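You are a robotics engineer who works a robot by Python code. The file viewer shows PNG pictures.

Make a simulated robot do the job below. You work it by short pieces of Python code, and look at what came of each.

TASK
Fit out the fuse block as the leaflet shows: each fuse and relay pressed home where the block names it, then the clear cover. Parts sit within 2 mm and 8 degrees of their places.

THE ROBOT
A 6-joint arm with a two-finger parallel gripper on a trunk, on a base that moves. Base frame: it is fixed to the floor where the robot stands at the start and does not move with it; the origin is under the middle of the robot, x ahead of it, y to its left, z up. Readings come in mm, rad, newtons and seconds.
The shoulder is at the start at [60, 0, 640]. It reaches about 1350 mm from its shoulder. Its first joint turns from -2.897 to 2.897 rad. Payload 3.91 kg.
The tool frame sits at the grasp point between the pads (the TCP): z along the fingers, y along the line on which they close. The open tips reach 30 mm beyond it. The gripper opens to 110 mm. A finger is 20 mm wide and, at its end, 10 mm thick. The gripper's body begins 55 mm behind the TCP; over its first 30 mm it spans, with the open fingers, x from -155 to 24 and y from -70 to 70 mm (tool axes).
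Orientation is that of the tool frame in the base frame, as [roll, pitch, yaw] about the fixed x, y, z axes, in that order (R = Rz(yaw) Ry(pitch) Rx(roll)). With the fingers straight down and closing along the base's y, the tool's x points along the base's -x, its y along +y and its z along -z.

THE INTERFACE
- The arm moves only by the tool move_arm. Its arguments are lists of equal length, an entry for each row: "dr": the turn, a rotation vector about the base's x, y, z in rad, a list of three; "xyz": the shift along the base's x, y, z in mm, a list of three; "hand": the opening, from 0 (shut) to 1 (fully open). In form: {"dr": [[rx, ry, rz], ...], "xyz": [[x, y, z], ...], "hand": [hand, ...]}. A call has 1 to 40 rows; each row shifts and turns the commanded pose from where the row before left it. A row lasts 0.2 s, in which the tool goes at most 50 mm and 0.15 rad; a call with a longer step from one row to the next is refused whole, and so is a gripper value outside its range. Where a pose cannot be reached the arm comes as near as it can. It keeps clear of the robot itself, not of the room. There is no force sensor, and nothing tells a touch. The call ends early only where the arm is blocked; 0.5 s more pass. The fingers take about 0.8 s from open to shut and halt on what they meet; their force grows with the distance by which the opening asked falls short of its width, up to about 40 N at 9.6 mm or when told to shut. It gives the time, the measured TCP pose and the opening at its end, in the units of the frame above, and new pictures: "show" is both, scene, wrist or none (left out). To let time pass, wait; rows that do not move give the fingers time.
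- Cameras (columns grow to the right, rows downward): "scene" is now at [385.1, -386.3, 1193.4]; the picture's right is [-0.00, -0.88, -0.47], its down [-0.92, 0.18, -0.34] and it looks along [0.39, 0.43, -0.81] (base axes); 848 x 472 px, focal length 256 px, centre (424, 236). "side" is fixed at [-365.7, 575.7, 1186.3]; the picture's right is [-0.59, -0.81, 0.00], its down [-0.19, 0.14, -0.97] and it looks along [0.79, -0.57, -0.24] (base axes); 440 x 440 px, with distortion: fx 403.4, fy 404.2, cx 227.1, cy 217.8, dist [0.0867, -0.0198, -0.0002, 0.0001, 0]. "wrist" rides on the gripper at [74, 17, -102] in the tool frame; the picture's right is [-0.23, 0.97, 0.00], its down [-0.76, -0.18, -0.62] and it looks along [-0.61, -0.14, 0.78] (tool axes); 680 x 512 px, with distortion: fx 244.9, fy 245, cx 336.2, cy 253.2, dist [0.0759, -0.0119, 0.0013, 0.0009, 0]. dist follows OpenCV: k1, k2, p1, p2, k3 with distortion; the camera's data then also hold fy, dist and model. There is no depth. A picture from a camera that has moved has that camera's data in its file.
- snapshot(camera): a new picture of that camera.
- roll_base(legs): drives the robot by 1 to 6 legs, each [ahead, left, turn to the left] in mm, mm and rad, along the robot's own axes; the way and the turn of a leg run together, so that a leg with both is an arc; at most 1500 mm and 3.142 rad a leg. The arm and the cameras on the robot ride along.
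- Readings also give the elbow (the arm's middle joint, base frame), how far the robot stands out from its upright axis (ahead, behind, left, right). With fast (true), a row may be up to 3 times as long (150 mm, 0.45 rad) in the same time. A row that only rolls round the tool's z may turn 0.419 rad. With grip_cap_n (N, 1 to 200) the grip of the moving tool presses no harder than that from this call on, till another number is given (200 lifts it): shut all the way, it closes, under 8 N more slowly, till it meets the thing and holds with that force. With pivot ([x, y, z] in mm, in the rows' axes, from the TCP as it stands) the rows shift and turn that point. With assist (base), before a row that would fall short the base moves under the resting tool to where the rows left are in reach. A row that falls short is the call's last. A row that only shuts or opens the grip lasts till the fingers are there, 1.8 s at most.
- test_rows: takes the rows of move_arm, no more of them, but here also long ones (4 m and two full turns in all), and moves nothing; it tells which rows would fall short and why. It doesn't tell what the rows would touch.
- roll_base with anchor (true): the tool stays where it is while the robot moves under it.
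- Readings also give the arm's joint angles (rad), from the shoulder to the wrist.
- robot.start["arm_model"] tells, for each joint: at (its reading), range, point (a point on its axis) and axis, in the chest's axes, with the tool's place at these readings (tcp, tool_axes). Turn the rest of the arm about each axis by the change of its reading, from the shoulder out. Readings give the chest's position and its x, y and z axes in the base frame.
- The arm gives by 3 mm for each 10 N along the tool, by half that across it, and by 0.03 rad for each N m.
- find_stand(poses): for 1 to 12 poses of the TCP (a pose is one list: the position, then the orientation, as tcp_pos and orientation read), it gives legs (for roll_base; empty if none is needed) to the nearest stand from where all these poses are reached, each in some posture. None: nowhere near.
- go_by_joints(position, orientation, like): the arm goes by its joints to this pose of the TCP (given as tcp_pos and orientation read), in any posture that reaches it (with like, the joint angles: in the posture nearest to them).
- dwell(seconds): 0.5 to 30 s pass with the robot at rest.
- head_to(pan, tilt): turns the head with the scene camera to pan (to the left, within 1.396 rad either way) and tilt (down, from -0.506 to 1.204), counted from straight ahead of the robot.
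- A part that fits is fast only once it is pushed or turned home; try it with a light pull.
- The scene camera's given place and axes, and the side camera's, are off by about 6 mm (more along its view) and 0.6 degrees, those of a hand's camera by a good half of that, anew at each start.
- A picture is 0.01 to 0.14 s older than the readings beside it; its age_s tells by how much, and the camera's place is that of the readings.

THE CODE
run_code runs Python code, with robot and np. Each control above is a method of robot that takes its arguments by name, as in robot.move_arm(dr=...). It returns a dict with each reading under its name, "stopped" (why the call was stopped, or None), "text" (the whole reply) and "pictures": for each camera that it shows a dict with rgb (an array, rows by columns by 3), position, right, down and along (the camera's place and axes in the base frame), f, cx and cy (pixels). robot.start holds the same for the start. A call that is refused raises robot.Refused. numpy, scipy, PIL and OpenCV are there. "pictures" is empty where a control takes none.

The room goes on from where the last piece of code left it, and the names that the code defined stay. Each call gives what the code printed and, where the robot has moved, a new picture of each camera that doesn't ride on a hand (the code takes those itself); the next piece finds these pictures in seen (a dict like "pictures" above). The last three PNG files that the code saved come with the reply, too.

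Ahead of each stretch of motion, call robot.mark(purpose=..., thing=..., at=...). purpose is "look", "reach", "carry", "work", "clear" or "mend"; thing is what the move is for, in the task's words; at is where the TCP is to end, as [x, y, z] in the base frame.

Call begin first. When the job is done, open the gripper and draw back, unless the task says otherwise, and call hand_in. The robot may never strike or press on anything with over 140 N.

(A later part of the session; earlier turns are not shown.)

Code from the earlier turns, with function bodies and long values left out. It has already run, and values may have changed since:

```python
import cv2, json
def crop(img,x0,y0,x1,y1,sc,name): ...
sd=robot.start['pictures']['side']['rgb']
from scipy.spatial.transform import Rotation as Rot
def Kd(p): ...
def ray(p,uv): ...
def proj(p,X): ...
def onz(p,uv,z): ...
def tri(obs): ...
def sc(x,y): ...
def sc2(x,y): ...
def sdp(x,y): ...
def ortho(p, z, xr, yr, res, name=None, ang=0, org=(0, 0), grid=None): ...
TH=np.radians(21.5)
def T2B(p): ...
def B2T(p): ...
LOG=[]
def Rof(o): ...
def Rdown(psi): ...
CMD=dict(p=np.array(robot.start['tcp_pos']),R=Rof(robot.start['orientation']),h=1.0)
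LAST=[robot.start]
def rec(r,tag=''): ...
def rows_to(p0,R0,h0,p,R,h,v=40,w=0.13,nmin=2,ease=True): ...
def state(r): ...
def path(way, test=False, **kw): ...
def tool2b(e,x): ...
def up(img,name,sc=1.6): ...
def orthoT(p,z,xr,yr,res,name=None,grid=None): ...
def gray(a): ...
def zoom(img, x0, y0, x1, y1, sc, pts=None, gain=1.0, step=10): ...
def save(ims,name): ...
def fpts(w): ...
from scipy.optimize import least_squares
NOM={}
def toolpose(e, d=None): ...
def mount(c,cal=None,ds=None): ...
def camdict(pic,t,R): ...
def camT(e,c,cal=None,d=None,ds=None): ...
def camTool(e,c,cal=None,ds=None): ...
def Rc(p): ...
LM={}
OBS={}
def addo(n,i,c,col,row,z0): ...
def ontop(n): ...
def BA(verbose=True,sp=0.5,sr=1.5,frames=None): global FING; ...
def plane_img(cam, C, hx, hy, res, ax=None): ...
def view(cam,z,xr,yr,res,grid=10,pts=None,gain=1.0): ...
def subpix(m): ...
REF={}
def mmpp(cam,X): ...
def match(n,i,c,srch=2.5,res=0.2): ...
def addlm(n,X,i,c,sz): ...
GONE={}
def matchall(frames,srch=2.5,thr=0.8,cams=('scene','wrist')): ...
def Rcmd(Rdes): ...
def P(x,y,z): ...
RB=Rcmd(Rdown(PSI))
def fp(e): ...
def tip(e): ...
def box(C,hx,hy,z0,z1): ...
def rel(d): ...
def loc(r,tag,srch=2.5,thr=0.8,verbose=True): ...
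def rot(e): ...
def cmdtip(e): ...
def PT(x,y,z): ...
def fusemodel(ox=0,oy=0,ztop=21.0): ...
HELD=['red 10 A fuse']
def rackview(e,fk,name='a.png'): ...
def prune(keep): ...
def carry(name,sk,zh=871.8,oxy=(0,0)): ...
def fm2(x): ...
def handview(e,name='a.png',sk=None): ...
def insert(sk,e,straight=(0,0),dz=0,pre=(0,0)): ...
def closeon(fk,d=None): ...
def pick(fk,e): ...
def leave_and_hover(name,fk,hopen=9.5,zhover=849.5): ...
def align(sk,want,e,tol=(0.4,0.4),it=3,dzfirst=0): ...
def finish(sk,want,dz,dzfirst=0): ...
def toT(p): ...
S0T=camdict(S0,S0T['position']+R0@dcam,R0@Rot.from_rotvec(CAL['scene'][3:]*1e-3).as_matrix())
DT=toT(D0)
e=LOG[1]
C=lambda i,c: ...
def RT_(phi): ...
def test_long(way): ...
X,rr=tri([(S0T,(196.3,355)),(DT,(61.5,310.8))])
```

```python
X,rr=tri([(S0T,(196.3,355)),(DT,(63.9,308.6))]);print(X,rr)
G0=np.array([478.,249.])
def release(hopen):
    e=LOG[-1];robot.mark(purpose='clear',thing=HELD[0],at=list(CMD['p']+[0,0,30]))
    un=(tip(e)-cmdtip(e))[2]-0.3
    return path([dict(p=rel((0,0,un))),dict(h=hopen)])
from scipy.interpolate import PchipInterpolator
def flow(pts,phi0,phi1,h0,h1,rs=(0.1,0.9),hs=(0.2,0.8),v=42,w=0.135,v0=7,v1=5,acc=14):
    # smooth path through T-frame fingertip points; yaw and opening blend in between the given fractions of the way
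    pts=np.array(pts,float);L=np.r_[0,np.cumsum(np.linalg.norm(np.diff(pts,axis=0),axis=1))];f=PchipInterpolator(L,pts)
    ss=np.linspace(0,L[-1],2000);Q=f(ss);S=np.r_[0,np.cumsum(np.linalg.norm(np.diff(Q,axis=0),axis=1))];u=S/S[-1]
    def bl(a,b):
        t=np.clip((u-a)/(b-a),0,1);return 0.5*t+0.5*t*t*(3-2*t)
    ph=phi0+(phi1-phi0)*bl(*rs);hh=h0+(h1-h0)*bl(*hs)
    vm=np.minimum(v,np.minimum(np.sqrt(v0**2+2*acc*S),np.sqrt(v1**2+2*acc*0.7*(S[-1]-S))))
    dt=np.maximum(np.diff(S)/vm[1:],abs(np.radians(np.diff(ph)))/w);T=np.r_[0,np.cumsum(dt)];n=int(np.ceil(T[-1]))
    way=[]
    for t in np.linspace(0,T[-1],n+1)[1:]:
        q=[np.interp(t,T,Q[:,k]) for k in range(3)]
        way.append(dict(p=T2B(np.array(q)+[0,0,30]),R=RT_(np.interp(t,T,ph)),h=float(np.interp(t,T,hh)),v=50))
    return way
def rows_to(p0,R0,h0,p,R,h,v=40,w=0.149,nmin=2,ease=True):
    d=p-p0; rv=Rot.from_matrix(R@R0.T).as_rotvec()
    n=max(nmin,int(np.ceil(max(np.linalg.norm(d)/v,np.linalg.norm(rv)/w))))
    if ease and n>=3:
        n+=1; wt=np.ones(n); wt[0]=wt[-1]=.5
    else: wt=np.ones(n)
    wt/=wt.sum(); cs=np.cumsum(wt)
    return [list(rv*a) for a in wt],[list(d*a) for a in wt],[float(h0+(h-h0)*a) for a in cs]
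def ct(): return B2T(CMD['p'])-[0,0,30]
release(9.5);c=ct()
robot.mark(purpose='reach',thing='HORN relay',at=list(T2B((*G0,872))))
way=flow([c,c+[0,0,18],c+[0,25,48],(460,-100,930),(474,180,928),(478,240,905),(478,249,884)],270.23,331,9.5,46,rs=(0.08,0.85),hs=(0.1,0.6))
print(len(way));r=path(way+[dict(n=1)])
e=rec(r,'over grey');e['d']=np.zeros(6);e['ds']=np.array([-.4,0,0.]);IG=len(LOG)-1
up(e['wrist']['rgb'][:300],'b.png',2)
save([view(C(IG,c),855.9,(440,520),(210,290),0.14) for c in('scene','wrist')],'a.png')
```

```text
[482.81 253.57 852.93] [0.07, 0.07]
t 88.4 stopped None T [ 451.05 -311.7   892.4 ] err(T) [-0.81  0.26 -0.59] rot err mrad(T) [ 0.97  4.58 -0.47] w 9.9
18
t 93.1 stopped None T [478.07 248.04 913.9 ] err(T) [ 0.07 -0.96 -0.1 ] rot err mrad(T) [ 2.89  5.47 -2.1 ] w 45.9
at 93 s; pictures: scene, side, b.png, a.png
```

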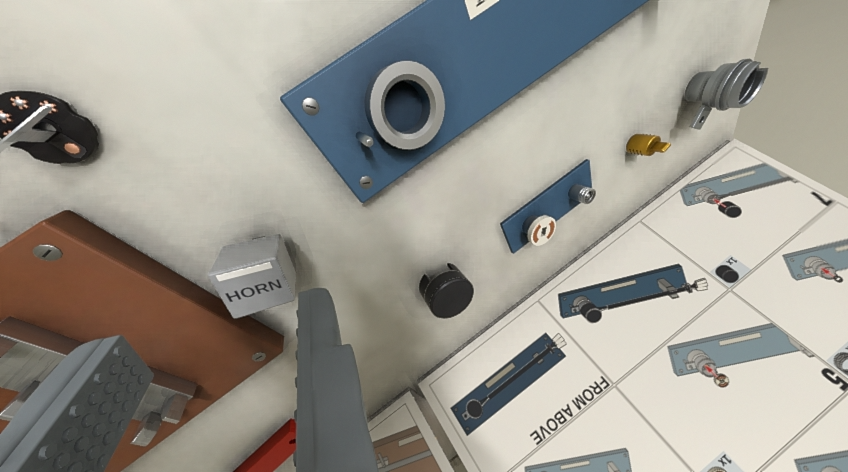

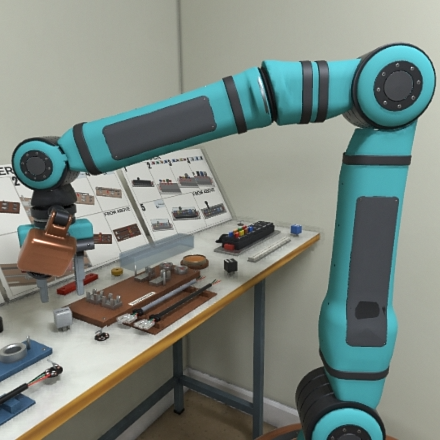

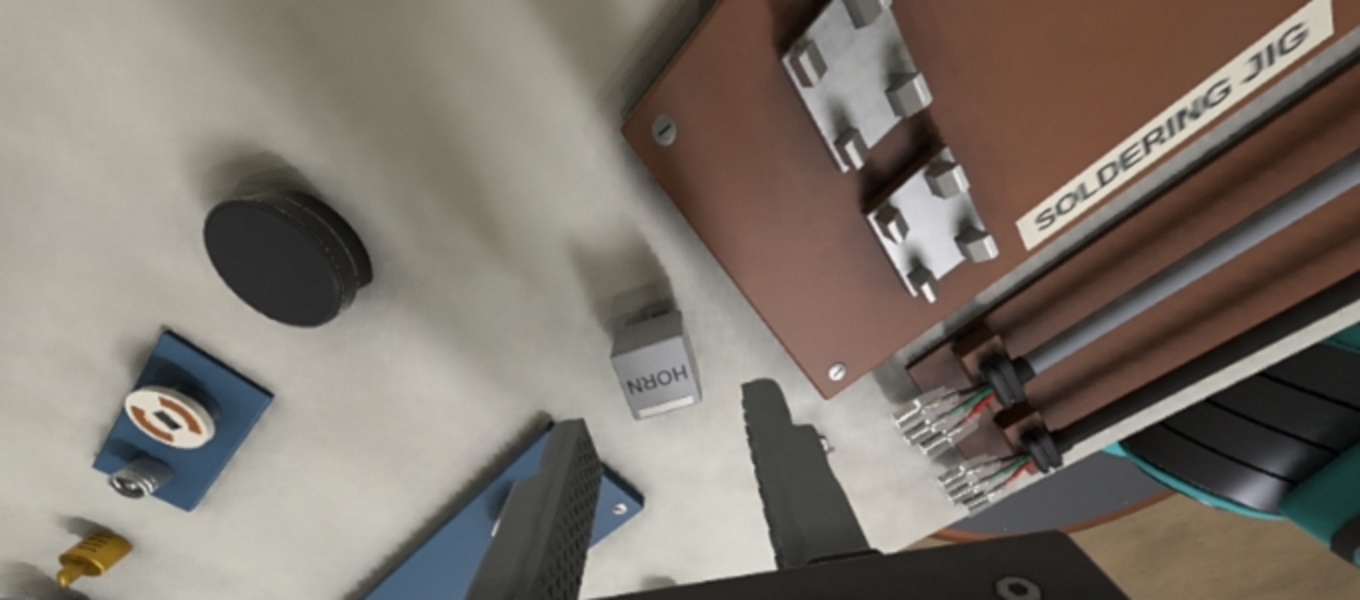

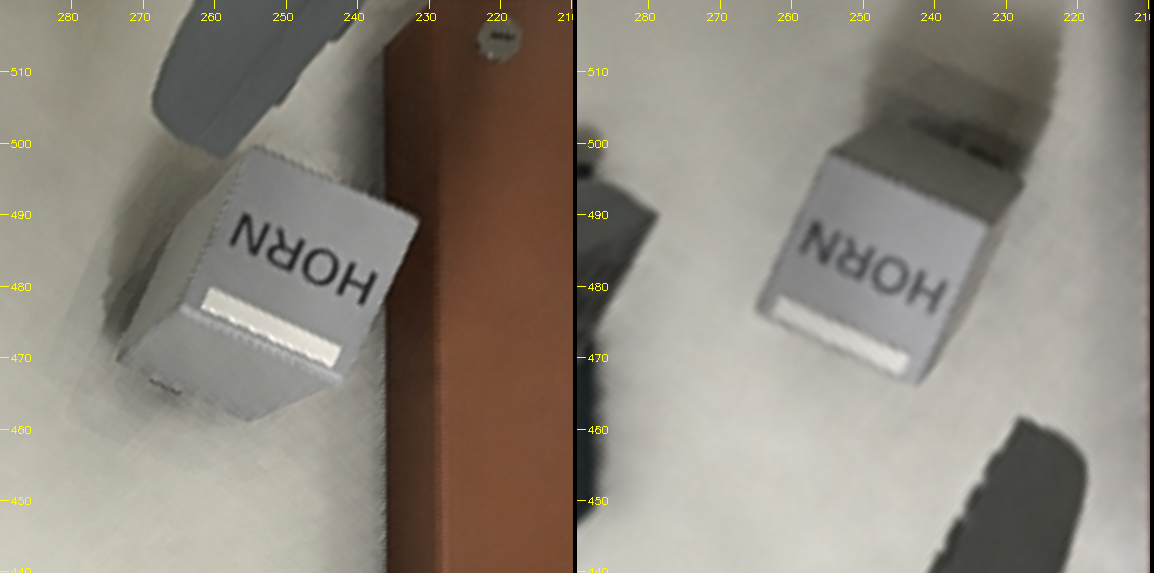

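```python
from scipy.ndimage import map_coordinates,gaussian_filter
def hitbox(o,P,lo,hi,eps=0.3):
    d=P-o;d=np.where(abs(d)<1e-9,1e-9,d);t0=(np.array(lo)-o)/d;t1=(np.array(hi)-o)/d
    a=np.minimum(t0,t1).max(1);b=np.maximum(t0,t1).min(1);L=np.linalg.norm(d,axis=1)
    return (a<b)&(a<1-eps/L)&(b>0)&((np.minimum(b,1)-a)*L>eps)
def fingers_hide(o,P,w,m=0.6):
    h=np.zeros(len(P),bool)
    for sg in(-1,1):
        for t,z0,z1 in((11.5,8,30+m),(17,-60,12)):
            ys=sorted([sg*(w/2+0.3),sg*(w/2+t+m)]);h|=hitbox(o,P,(-10-m,ys[0],z0),(10+m,ys[1],z1),0.05)
    return h|hitbox(o,P,(-25,-71,-90),(25,71,-54))
# relay frame: origin top centre, x toward the stripe, z up
def relay_edges(a=12.5,H=24.0,bottom=True):
    E=[]
    for (x0,y0,x1,y1) in[(a,-a,a,a),(-a,-a,-a,a),(-a,a,a,a),(-a,-a,a,-a)]:
        E.append(((x0,y0,0),(x1,y1,0),'top'))
        if bottom: E.append(((x0,y0,-H),(x1,y1,-H),'bot'))
    for x in(-a,a):
        for y in(-a,a): E.append(((x,y,0),(x,y,-H),'ver'))
    E+=[((8.5,-10,0),(8.5,10,0),'st'),((11.5,-10,0),(11.5,10,0),'st'),((8.5,-10,0),(11.5,-10,0),'st'),((8.5,10,0),(11.5,10,0),'st')]
    return E
def fit_relay(e,t0,R0,a=12.5,H=24.0,kinds=('top','st','ver'),prior=(3,3,3,.02,.02,.1),name=None,srch=(3,2,1.2),cams=('scene','wrist')):
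    # pose in the tool frame
    t,R=np.array(t0,float),R0.copy();x=np.zeros(6)
    pose=lambda x:(t+x[:3],R@Rot.from_rotvec(x[3:]).as_matrix())
    Pm=[];Dm=[];Km=[]
    for A,B,k in relay_edges(a,H):
        if k not in kinds: continue
        A,B=np.array(A,float),np.array(B,float);L=np.linalg.norm(B-A)
        for u in (np.linspace(1.5/L,1-1.5/L,int(L/1.2)) if L>4 else (.35,.5,.65)): Pm.append(A+(B-A)*u);Dm.append((B-A)/L);Km.append(k)
    Pm,Dm,Km=np.array(Pm),np.array(Dm),np.array(Km)
    for sr in srch:
        tt,RR=pose(x);data=[]
        for c in cams:
            cam=camTool(e,c);o=cam['position'];Pw=Pm@RR.T+tt
            vis=~fingers_hide(o,Pw,e['w'])&~hitbox((o-tt)@RR,Pm,(-a,-a,-H),(a,a,0))
            img=gaussian_filter(np.sqrt(cam['rgb'].astype(float)),(.5,.5,0))
            uv=proj(cam,Pw);tn=proj(cam,Pw+Dm@RR.T*.1)-uv;tn/=np.linalg.norm(tn,axis=1)[:,None];nn=np.c_[-tn[:,1],tn[:,0]]
            ss=np.arange(-sr,sr+.01,.1)
            def smp(off):
                q=uv[:,None]+nn[:,None]*(ss+off)[None,:,None]
                return np.stack([np.mean([map_coordinates(img[...,k],[q[...,1]+tn[:,1:2]*j,q[...,0]+tn[:,0:1]*j],order=1,mode='nearest') for j in(-1,0,1)],0) for k in range(3)],-1)
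            df=smp(.5)-smp(-.5);g=np.linalg.norm(df,axis=-1)
            inw=proj(cam,(Pm+0.05*(np.array([10,0,0])-Pm)*np.where(abs(Dm[:,1:2])>.5,[1,0,0],[0,1,0]))@RR.T+tt)-uv;sg=np.sign((inw*nn).sum(1))
            gs=df.sum(-1)*sg[:,None]/np.sqrt(3);g=np.where((Km=='st')[:,None],gs,g)
            j=g.argmax(1);gm=g.max(1);ok=vis&(j>0)&(j<len(ss)-1)&(gm>0.35)
            data.append((cam,Pm[ok],nn[ok],(uv+nn*ss[j][:,None])[ok],np.minimum(gm[ok],1.5)/1.5))
        def res(x):
            tt,RR=pose(x);return np.concatenate([((proj(cam,p@RR.T+tt)-q)*n).sum(1)*w_/0.4 for cam,p,n,q,w_ in data]+[x/np.array(prior)])
        s_=least_squares(res,x,loss='soft_l1',f_scale=0.7);x=s_.x
    tt,RR=pose(x)
    if name:
        ims=[]
        for cam,p,n,q,w_ in data:
            cr=np.array([[i*a,j*a,k] for i in(-1,1) for j in(-1,1) for k in(0,-H)]);uv=proj(cam,cr@RR.T+tt);m=(uv.min(0)+uv.max(0))/2;h=(uv.max(0)-uv.min(0)).max()/2+12;k=330/h
            im=zoom(cam['rgb'],m[0]-h,m[1]-h,m[0]+h,m[1]+h,k,uv,1.4)
            for u in proj(cam,p@RR.T+tt): cv2.circle(im,(int(round((u[0]-m[0]+h)*k)),int(round((u[1]-m[1]+h)*k))),1,(0,255,0),-1)
            ims.append(im)
        save(ims,name)
    print('relay in tool',tt,'stripe dir',RR[:,0]*1000,'up',RR[:,2]*1000,'n',[len(d[1]) for d in data],'rms %.2f'%(np.sqrt(np.mean(s_.fun[:-6]**2))*.4))
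    return tt,RR
def Rz(deg): return Rot.from_euler('z',deg,degrees=True).as_matrix()
def T2tool(e,X,Rw):
    p,R=toolpose(e);return R.T@(np.array(X,float)-p),R.T@Rw
def tool2T(e,t,Rr):
    p,R=toolpose(e);return p+R@t,R@Rr
e=LOG[IG]
t,Rr=fit_relay(e,*T2tool(e,(483,248.2,855.2),Rz(156)),name='a.png')
XG,RG=tool2T(e,t,Rr);aG=np.degrees(np.arctan2(RG[1,0],RG[0,0]));print(XG,aG)
print('jig screws',tri([(C(IG,'scene'),(258.5,357)),(C(IG,'wrist'),(331.8,64.5))]),tri([(C(IG,'scene'),(47.5,252.5)),(C(IG,'wrist'),(418.5,186))]))
print('jig corner',tri([(C(IG,'scene'),(65,211)),(C(IG,'wrist'),(413.5,199))]))
```

```text
relay in tool [ 4.2  -3.12 56.7 ] stripe dir [-997.48   70.93    0.9 ] up [   -1.1     -2.82 -1000.  ] n [161, 156] rms 0.33
[482.84 248.66 857.16] 155.00438626808668
jig screws (array([529.33, 202.52, 835.69]), [0.15, 0.15]) (array([431.65, 202.15, 835.72]), [0.29, 0.29])
jig corner (array([421.82, 212.17, 827.39]), [2.44, 2.44])
at 93 s; pictures: a.png
```

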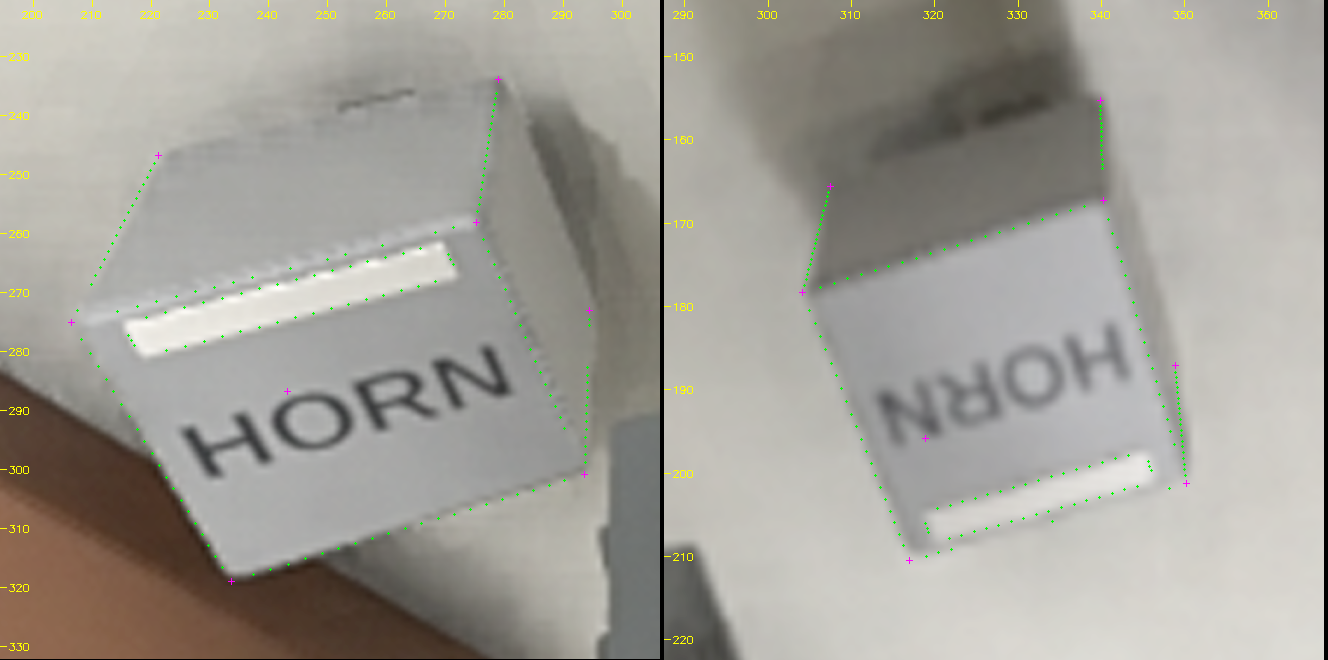

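```python
def descend_on(e,t,Rr,phi_cmd,depth=15,h=33):
    p,R=toolpose(e);dT=R@(t-np.array([0,0,30-depth]))
    # yaw still needed: nearest quarter turn between relay and tool
    a=np.degrees(np.arctan2(Rr[1,0],Rr[0,0]));da=-((a+45)%90-45);phi=phi_cmd+da
    print('shift',dT,'yaw',da)
    way=[dict(p=rel(dT*[.7,.7,.22]),R=RT_(phi_cmd+da*.7)),dict(p=rel(dT*[1,1,.55]),R=RT_(phi),h=h+4),dict(p=rel(dT*[1,1,.85]),h=h),dict(p=rel(dT)),dict(n=1)]
    r=path(way);e=rec(r,'down relay');e['d']=np.zeros(6);e['ds']=np.array([-.4,0,0.])
    R1=Rot.from_euler('z',round(a/90)*90,degrees=True).as_matrix()@np.diag([1,-1,-1.])
    return e,phi,R1
e,PHI,R1=descend_on(LOG[IG],t,Rr,331)
t,Rr=fit_relay(e,(0,0,15),R1,name='a.png',srch=(6,3,1.5,1.2))
```

```text
shift [  4.88   0.64 -41.74] yaw 4.067177011462945
t 94.4 stopped None T [483.15 250.02 873.5 ] err(T) [0.28 0.39 1.24] rot err mrad(T) [-1.19  4.83 -4.08] w 32.8
relay in tool [ 1.03  1.48 17.5 ] stripe dir [-999.85  -12.5   -12.33] up [  12.49  -12.39 -999.85] n [133, 149] rms 0.48
at 94 s; pictures: scene, side, a.png
```

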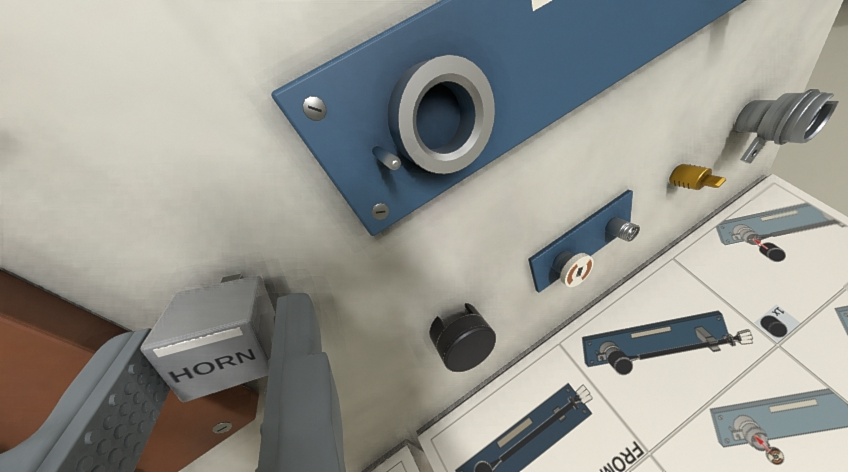

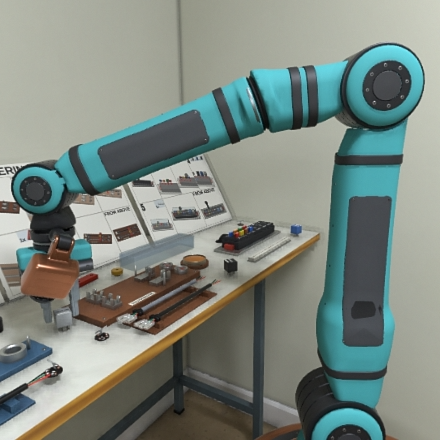

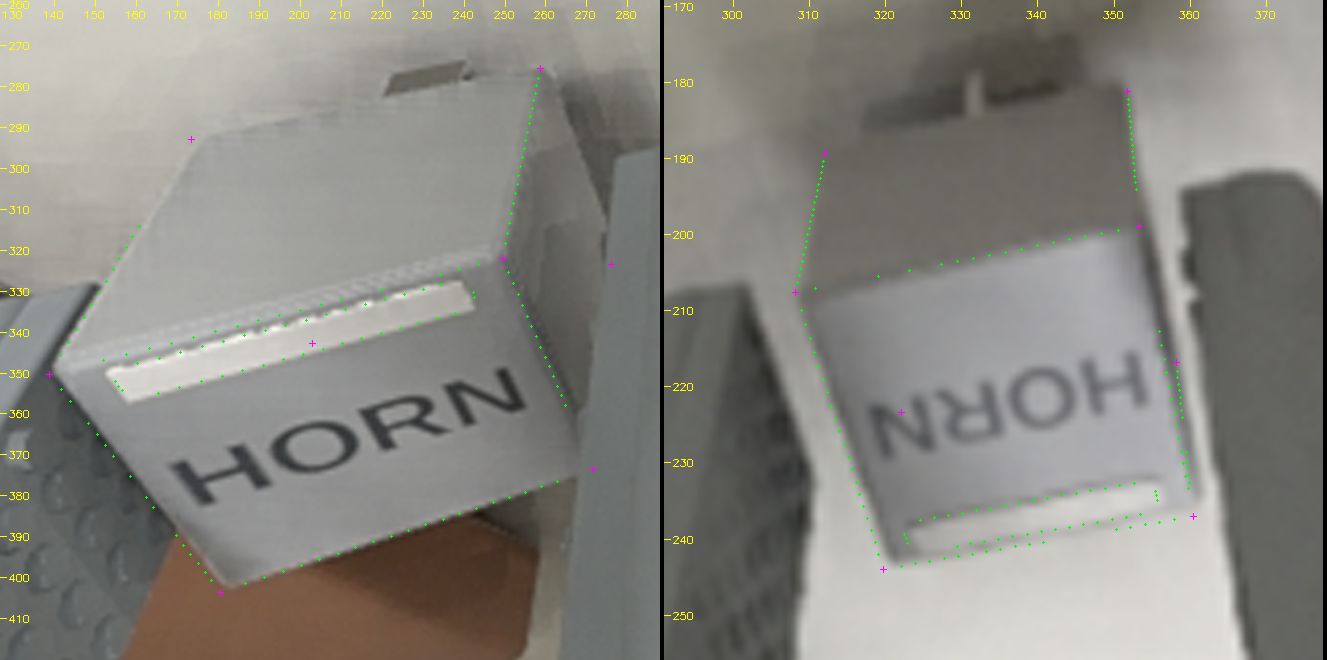

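```python
p,R=toolpose(e)
r=path([dict(p=rel(R@np.array([0.8,1.2,1.5])),h=31),dict(h=29),dict(h=0)])
e=rec(r,'closed grey');e['d']=np.zeros(6);e['ds']=np.array([-.4,0,0.])
t,Rr=fit_relay(e,(0.3,0,16),R1,name='a.png',srch=(5,3,1.5,1.2))
ZT=np.mean([LM[n][2] for n in LM if ontop(n)]);print(ZT)
def socket_template(res,hx=15,hy=14,ang=0):
    k=8;n1=int(round(hx/res));n2=int(round(hy/res));a=-(np.arange((2*n1+1)*k)/k-n1-0.5+.5/k)*res;b=-(np.arange((2*n2+1)*k)/k-n2-0.5+.5/k)*res
    B,A=np.meshgrid(b,a);im=np.zeros(A.shape,np.float32)
    for cx,cy,sx,sy in[(8.2,0,1.85,4.55),(0,8.4,4.55,1.85),(0,-8.4,4.55,1.85),(-8.4,0,4.55,1.85)]:
        im[(abs(A-cx)<sx)&(abs(B-cy)<sy)]=1;im[(abs(A-cx)<sx-.75)&(abs(B-cy)<sy-.75)]=-.3
    return cv2.GaussianBlur(cv2.resize(im,(2*n2+1,2*n1+1),interpolation=cv2.INTER_AREA),(0,0),0.3/res)
SOCK={}
for k,y in enumerate((-428.8,-464.8,-500.8)):
    o_=[]
    for i,c in[(6,'wrist'),(7,'wrist'),(2,'wrist'),(16,'scene'),(16,'wrist'),(1,'scene')]:
        B,ok=plane_img(C(i,c),(462.5,y,ZT),17,16,.1)
        if not ok.all(): continue
        m=cv2.matchTemplate(gray(B),socket_template(.1),cv2.TM_CCOEFF_NORMED);o,mx=subpix(m)
        if o is not None and mx>.5: d=-(o-20)*.1;o_.append(np.array([462.5,y])+d);print(k,i,c,o_[-1],round(mx,2))
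    SOCK[k]=np.r_[np.mean(o_,0),ZT]
print(SOCK,{n:LM[n] for n in LM if n[:2] in('sb','sf')})
pts=[SOCK[k]+[a,b,0] for k in SOCK for a,b in[(8.2,0),(0,8.4),(0,-8.4),(-8.4,0)]]
save(view(C(16,'scene'),ZT,(425,500),(-550,-405),0.11,grid=5,pts=pts,gain=1.4),'b.png')
```

```text
t 95.7 stopped None T [482.68 248.27 872.  ] err(T) [-0.4   0.07  1.23] rot err mrad(T) [-0.02  9.78  2.93] w 24.8
relay in tool [ 0.27 -0.14 15.79] stripe dir [-999.75  -21.35   -6.46] up [   6.78  -14.91 -999.87] n [99, 104] rms 0.39
859.5695520521325
0 6 wrist [ 462.31 -429.11] 0.96
0 7 wrist [ 462.28 -429.11] 0.96
0 16 scene [ 462.42 -429.22] 0.89
0 16 wrist [ 462.52 -428.92] 0.66
1 6 wrist [ 462.43 -465.17] 0.97
1 16 scene [ 462.56 -465.34] 0.88
1 16 wrist [ 462.61 -464.99] 0.77
2 16 scene [ 462.68 -501.47] 0.82
2 16 wrist [ 462.7  -501.03] 0.83
2 1 scene [ 462.72 -501.3 ] 0.79
{0: array([ 462.38, -429.09,  859.57]), 1: array([ 462.53, -465.17,  859.57]), 2: array([ 462.7 , -501.26,  859.57])} {'sb0': array([ 472.41, -311.17,  859.65]), 'sf0': array([ 451.42, -311.19,  859.69]), 'sb1': array([ 472.52, -338.19,  859.66]), 'sf1': array([ 451.51, -338.22,  859.7 ]), 'sb2': array([ 472.6 , -365.21,  859.66]), 'sf2': array([ 451.6 , -365.24,  859.73]), 'sb3': array([ 472.64, -392.27,  859.66]), 'sf3': array([ 451.71, -392.18,  859.73])}
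at 96 s; pictures: scene, side, a.png, b.png
```

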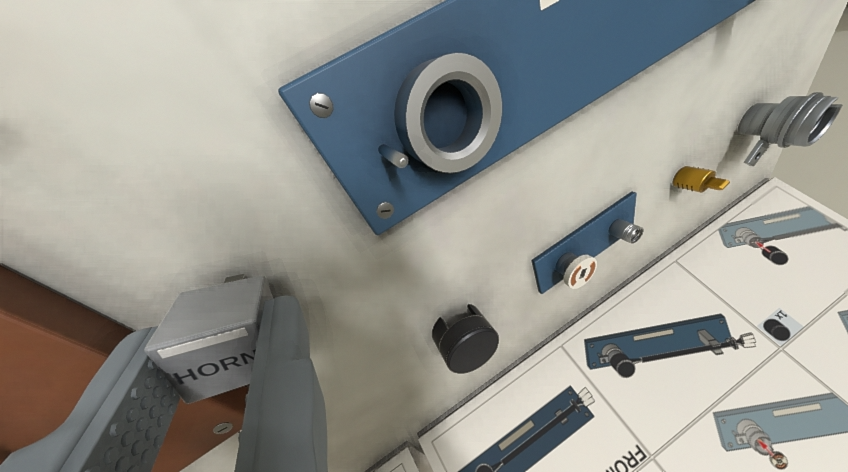

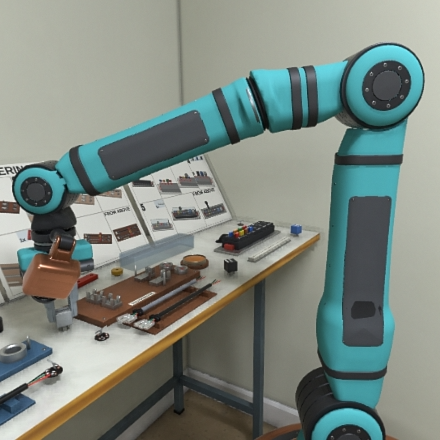

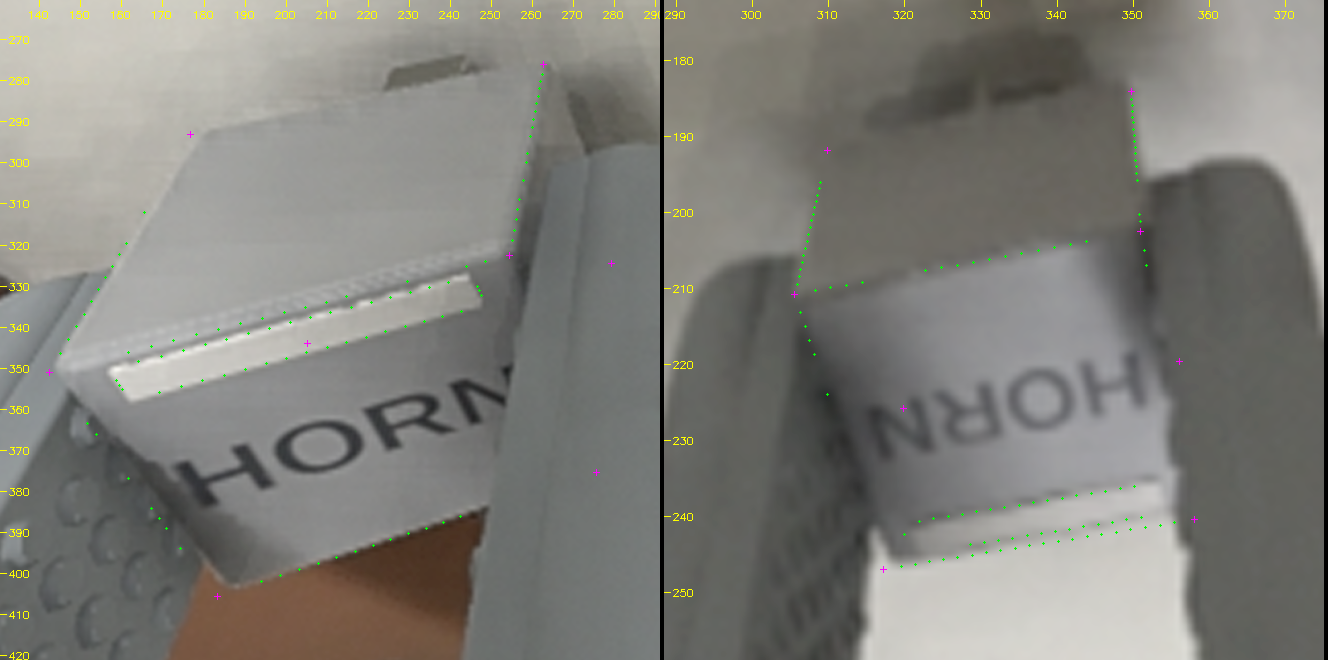

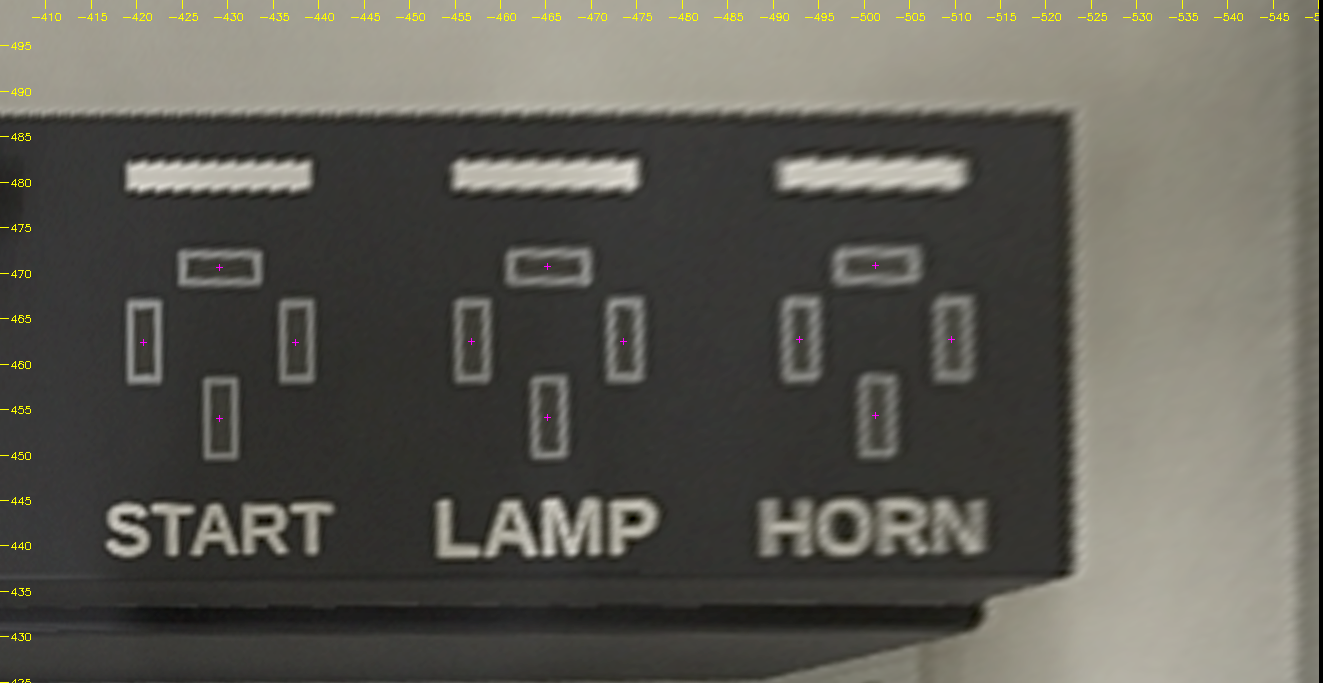

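```python
HELD[0]='HORN relay';c=ct();S_=SOCK[2]
robot.mark(purpose='carry',thing='HORN relay',at=list(T2B((S_[0],S_[1],899.5))))
tg=np.array([S_[0]+0.3,S_[1]-0.3])
way=flow([c,c+[0,0,30],c+[-2,-25,72],(470,100,935),(463,-380,935),(*(tg+[0,12]),915),(*tg,895),(*tg,885)],PHI,180.23,0,0,rs=(0.07,0.88))
print(len(way));r=path(way+[dict(n=1)])
LOG[-1]['ds']=np.array([-.4,0,0.])
e=loc(r,'over HORN',srch=3.5);IH=len(LOG)-1
t,Rr=fit_relay(e,t,Rr,name='a.png',srch=(3,1.5,1.2))
up(e['wrist']['rgb'][:300],'b.png',2)
print(tool2T(e,t,Rr)[0]-S_)
```

```text
28
t 102.6 stopped None T [ 463.68 -502.83  915.5 ] err(T) [ 0.68 -1.26  0.5 ] rot err mrad(T) [ 3.43 -7.   -0.66] w 24.8
#66 over HORN n [2, 11] rms 0.48 d [-1.37  0.38 -0.1  -0.97 -0.19 -0.78  4.07 -0.18 -0.11] 
   tip [ 462.46 -502.49  885.4 ] rot [    2.85    -5.3  -1567.22] cmdtip [ 463.   -501.56  885.  ]
relay in tool [-0.09  0.48 16.19] stripe dir [-999.74  -14.43   17.89] up [ -17.72  -12.26 -999.77] n [96, 109] rms 0.40
[-0.22 -0.73 39.63]
at 103 s; pictures: scene, side, a.png, b.png
```

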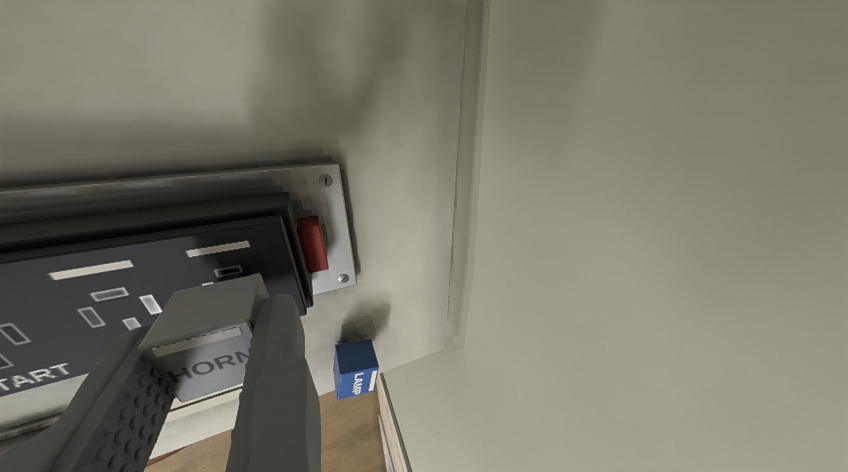

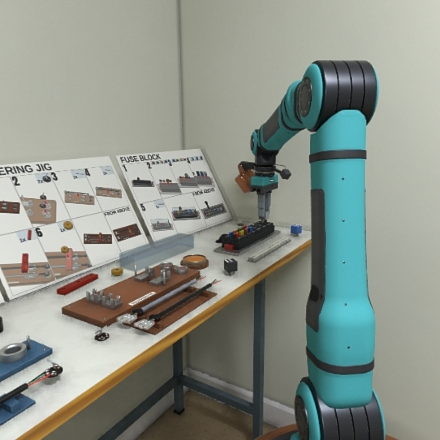

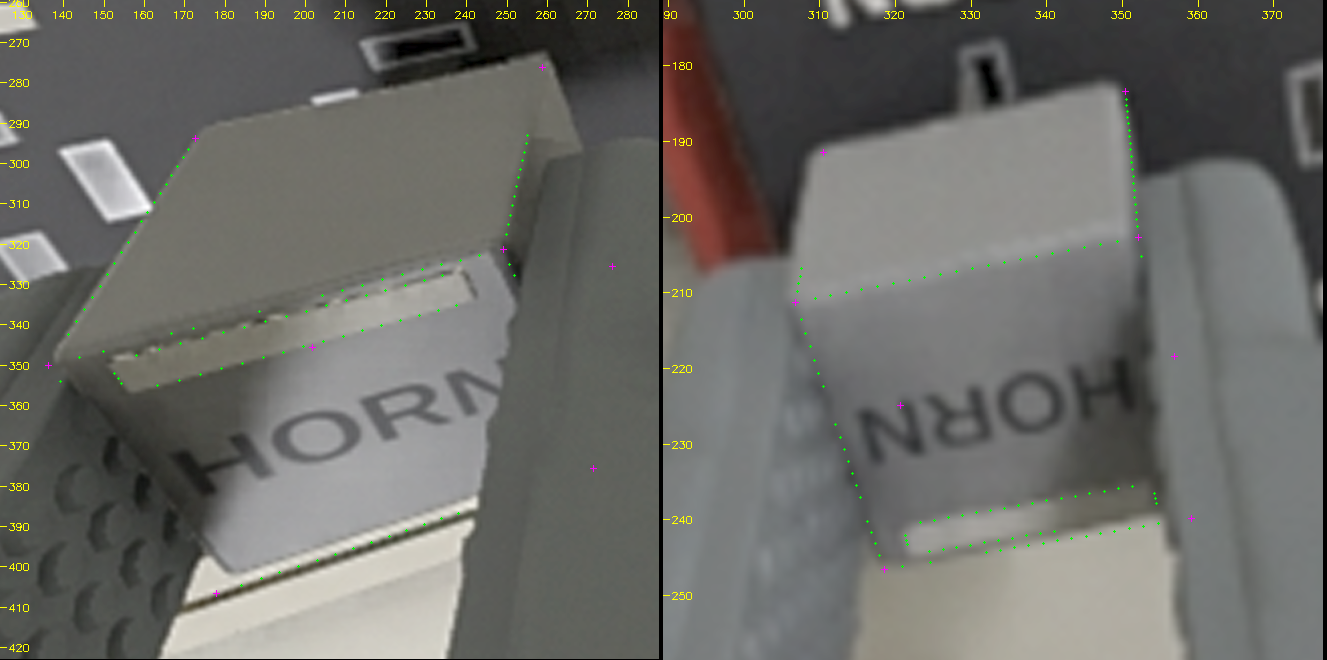

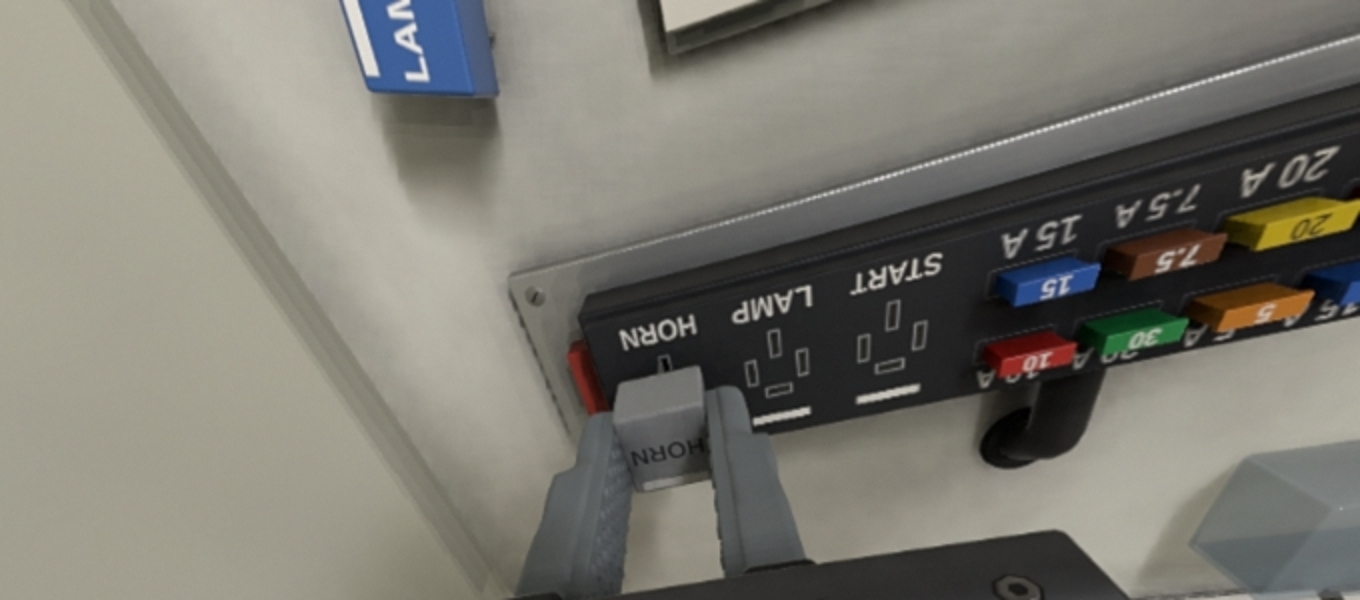

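```python
ims=[]
for i in(63,65,66):
    e=LOG[i];pts=proj(camTool(e,'scene'),fp(e));ims.append([])
    for k in(0,2):
        u,v=np.round(pts[k]);ims[-1].append(zoom(e['scene']['rgb'],u-18,v-14,u+18,v+14,12,pts,1.5,5))
    print(i,e['w'],pts[[0,2]].ravel(),e['head'],e['ds'],Rot.from_matrix(NOM['scene'][1].T@e['R'].T@Rc(e['scene'])).as_rotvec()*1e3,e['R'].T@(e['scene']['position']-e['p'])-NOM['scene'][0])
save([np.vstack(x) for x in ims],'a.png')
e=LOG[66]
save([view(C(66,c),ZT,(425,500),(-550,-440),0.16,grid=5,pts=[SOCK[k]+[a,b,0] for k in SOCK for a,b in[(8.2,0),(0,8.4),(0,-8.4),(-8.4,0),(18.3,0)]],gain=1.3) for c in('scene','wrist')],'b.png')
```

```text
63 45.9 [297.05 289.91 119.84 331.26] [-0.4, 0.497] [-0.4  0.   0. ] [-2.06 -0.94  0.35] [0.21 0.57 1.18]
65 24.8 [263.42 297.76 165.53 320.6 ] [-0.4, 0.497] [-0.4  0.   0. ] [-1.14 -0.68 -0.36] [ 0.74 -0.16  0.1 ]
66 24.8 [261.05 298.31 162.47 321.54] [-0.4, 0.497] [ 4.07 -0.18 -0.11] [-2.53  0.47 -0.29] [ 0.93  0.72 -0.29]
at 103 s; pictures: a.png, b.png
```

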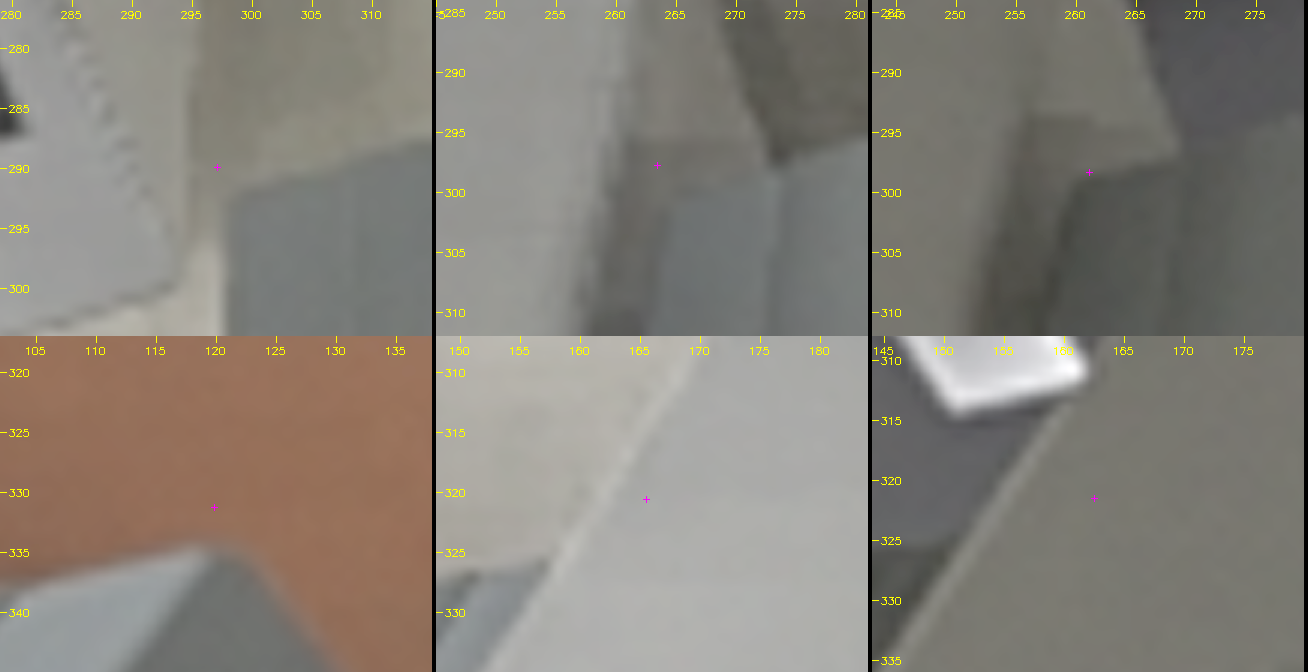

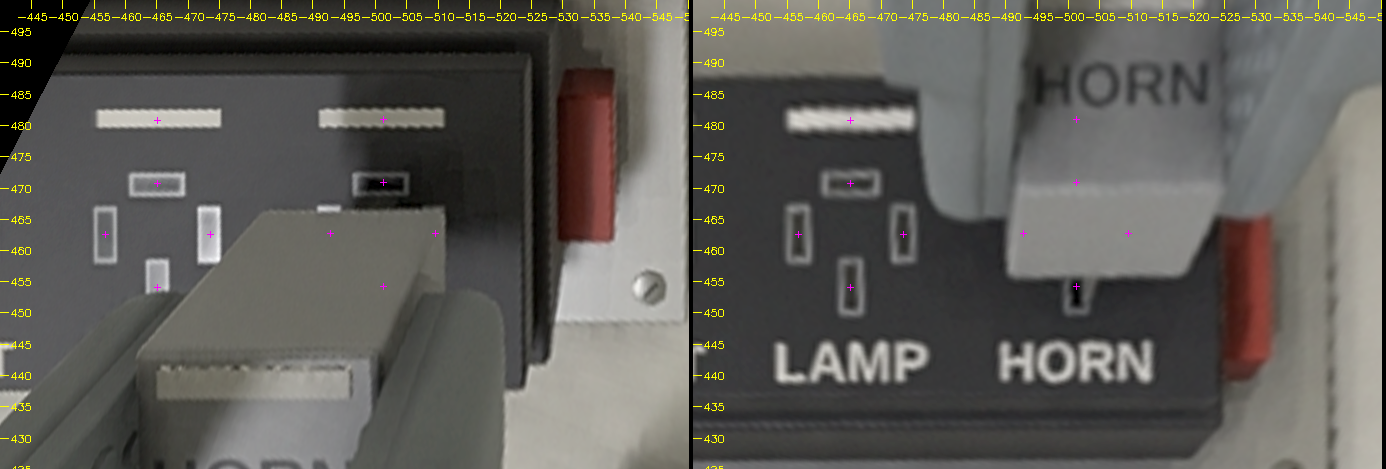

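```python
def ds_from_fingers(e,obs):
    def res(x): return np.r_[np.concatenate([(proj(camTool(e,'scene',None,x),fp(e)[k])[0]-uv)/.3 for k,uv in obs]),x/[8,8,.7]]
    e['ds']=least_squares(res,np.zeros(3)).x;return e['ds']
print(ds_from_fingers(LOG[63],[(0,(297.7,291.8)),(2,(120.3,333.7))]),ds_from_fingers(LOG[65],[(0,(264.5,300.6))]),ds_from_fingers(LOG[66],[(0,(259.8,299.2))]))
LOG[64]['ds']=LOG[65]['ds'].copy()
t63,R63=fit_relay(LOG[63],(4.2,-3.1,56.7),Rot.from_euler('z',176,degrees=True).as_matrix()@np.diag([1,-1,-1.]),a=12.4)
t65,R65=fit_relay(LOG[65],(0.3,0,16),R1,a=12.4,prior=(3,3,3,.01,.02,.01))
e=LOG[65]
def pins(t,R,L=9.4,H=24):
    Pn=[(8.2,-3.15),(8.2,3.15),(-8.4-3.15,0),(-8.4+3.15,0)];return np.array([[x,y,-H-L] for x,y in Pn])@R.T+t
cube=lambda t,R,a=12.4,H=24:np.array([[i*a,j*a,k] for i in(-1,1) for j in(-1,1) for k in(0,-H)])@R.T+t
pp=np.vstack([pins(t65,R65),cube(t65,R65)]);print(pins(t65,R65))
save([zoom(e['scene']['rgb'],165,260,275,305,8,proj(camTool(e,'scene'),pp),1.2,5),zoom(e['wrist']['rgb'],305,170,355,200,12,proj(camTool(e,'wrist'),pp),1.5,5)],'a.png')
e=LOG[66];save([zoom(e['scene']['rgb'],165,260,275,305,8,proj(camTool(e,'scene'),pp),1.9,5),zoom(e['wrist']['rgb'],305,170,355,200,12,proj(camTool(e,'wrist'),pp),1.5,5)],'b.png')
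```

```text
[-0.31 -4.13  0.02] [-1.19 -5.9   0.  ] [ 6.71 -1.44 -0.02]
relay in tool [ 3.81 -3.05 57.48] stripe dir [-997.57   69.53    5.41] up [  -6.22  -11.38 -999.92] n [145, 156] rms 0.36
relay in tool [-0.24  0.06 16.61] stripe dir [-999.86  -15.28   -6.32] up [   6.42   -6.63 -999.96] n [95, 115] rms 0.48
[[-8.61 -2.99 49.98]
 [-8.7   3.31 49.94]
 [11.09  0.46 50.08]
 [ 4.79  0.36 50.04]]
at 103 s; pictures: a.png, b.png
```

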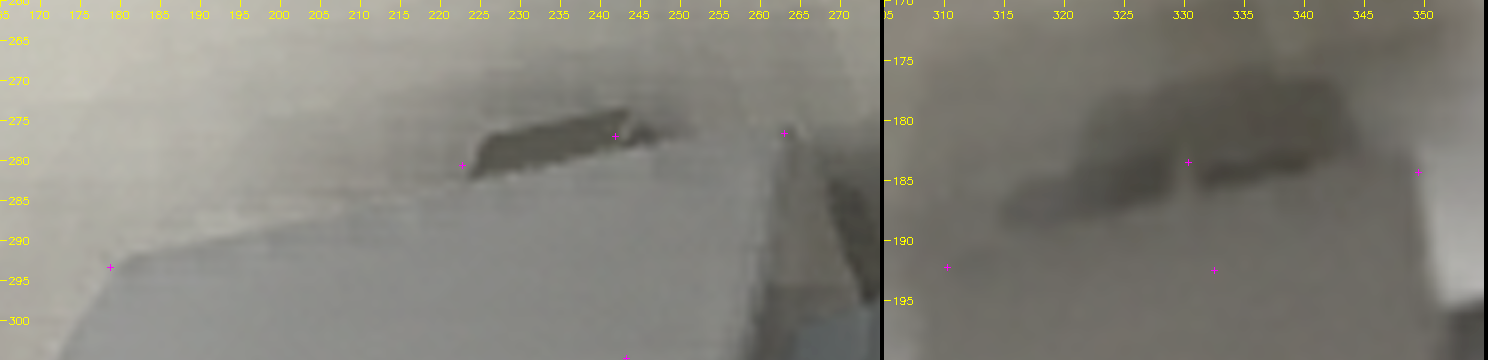

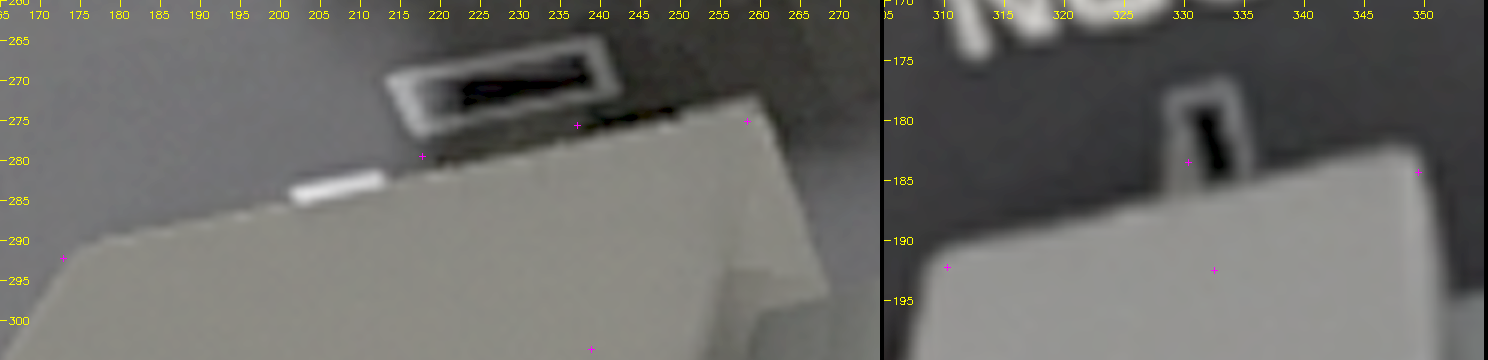

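```python
for k in range(3):
    S_=SOCK[k];i,c=((6,'wrist'),(6,'wrist'),(16,'scene'))[k]
    addlm('rt%d'%k,S_+[8.2,0,0],i,c,(3,6));addlm('rl%d'%k,S_+[0,8.4,0],i,c,(6,3));addlm('rr%d'%k,S_+[0,-8.4,0],i,c,(6,3));addlm('rb%d'%k,S_+[-8.4,0,0],i,c,(6,3))
    addlm('stripe%d'%k,S_+[18.3,0,0],i,c,(3.5,12));addlm('lr%d'%k,S_+[-20.5,0,0],i,c,(4,14))
matchall([1,2,3,6,7,16,19],srch=1.5,thr=.85)
def loc(r,tag,srch=2.5,thr=0.8,verbose=True,e=None):
    if e is None:
        e=rec(r,tag);i=len(LOG)-1;e['d']=np.zeros(6);e['ds']=LOG[i-1]['ds'].copy()
    else: i=[k for k,x in enumerate(LOG) if x is e][0]
    ds0=e['ds'].copy()
    for s_,th in((srch,thr),(1.2,thr)):
        ob={}
        for c in('scene','wrist'):
            for n in REF:
                if i>=GONE.get(n,1e9) or sum(k[0]==n for k in OBS)<2: continue
                uv,mx=match(n,i,c,s_)
                if uv is not None and mx>th: ob[(n,i,c)]=uv
        G={c:([LM[k[0]] for k in ob if k[2]==c],[ob[k] for k in ob if k[2]==c]) for c in('scene','wrist')}
        def res(x):
            o=[(x-np.r_[np.zeros(6),ds0])/np.array([.7,.7,.7,2,2,2,4,4,.5])]
            for c,(X,U) in G.items():
                if X: o.append(((proj(camT(e,c,None,x[:6],x[6:]),X)-np.array(U))/(0.2 if c=='wrist' else .3)).ravel())
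            return np.concatenate(o)
        s2=least_squares(res,np.r_[e['d'],e['ds']],loss='soft_l1',f_scale=1.5);e['d']=s2.x[:6];e['ds']=s2.x[6:]
    for k,uv in ob.items():
        if np.linalg.norm(proj(camT(e,k[2]),LM[k[0]])[0]-uv)<0.8: OBS[k]=uv
    if verbose: print('#%d'%i,tag,'n',[len(G[c][0]) for c in G],'rms %.2f'%(np.sqrt(np.mean(s2.fun[9:]**2))*.2 if len(s2.fun)>9 else -1),'d',s2.x,'\n   tip',tip(e),'rot',rot(e),'cmdtip',cmdtip(e))
    return e
def rot(e):
    R=toolpose(e)[1];a=np.arctan2(R[1,0],R[0,0]);return Rot.from_matrix(R@Rdown(round(a/(np.pi/2))*np.pi/2).T).as_rotvec()*1e3
e=loc(None,'over HORN',e=LOG[66])
PIN=np.array([0.2,0.2,52.8])
def pinoff(e,k): return tool2T(e,PIN,np.eye(3))[0]-SOCK[k]
print(pinoff(e,2))
r=path([dict(p=rel((0.1,1.1,-1.5))),dict(n=2)]);e=loc(r,'align HORN');print(pinoff(e,2))
def pinview(e,name='a.png'):
    save([zoom(e['scene']['rgb'],195,255,275,300,10,None,1.9,5),zoom(e['wrist']['rgb'],315,170,350,200,15,None,1.5,5)],name)
pinview(e)
```

```text
#66 over HORN n [4, 20] rms 0.19 d [-1.44  0.41 -0.05 -1.43 -0.47 -1.27  4.44 -0.32  0.05] 
   tip [ 462.4  -502.48  885.45] rot [-2.01 -5.47  3.08] cmdtip [ 463.   -501.56  885.  ]
[-0.37 -1.06  3.08]
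t 103.3 stopped None T [ 462.22 -501.61  915.3 ] err(T) [-0.88 -1.14  1.8 ] rot err mrad(T) [ 3.43 -7.   -0.66] w 24.8
#67 align HORN n [4, 20] rms 0.18 d [-0.13  0.91 -0.53 -1.67 -0.73 -1.29  4.89 -0.46  0.12] 
   tip [ 462.26 -500.77  884.77] rot [-2.26 -5.73  3.06] cmdtip [ 463.1  -500.46  883.5 ]
[-0.5   0.64  2.4 ]
at 103 s; pictures: scene, side, a.png
```

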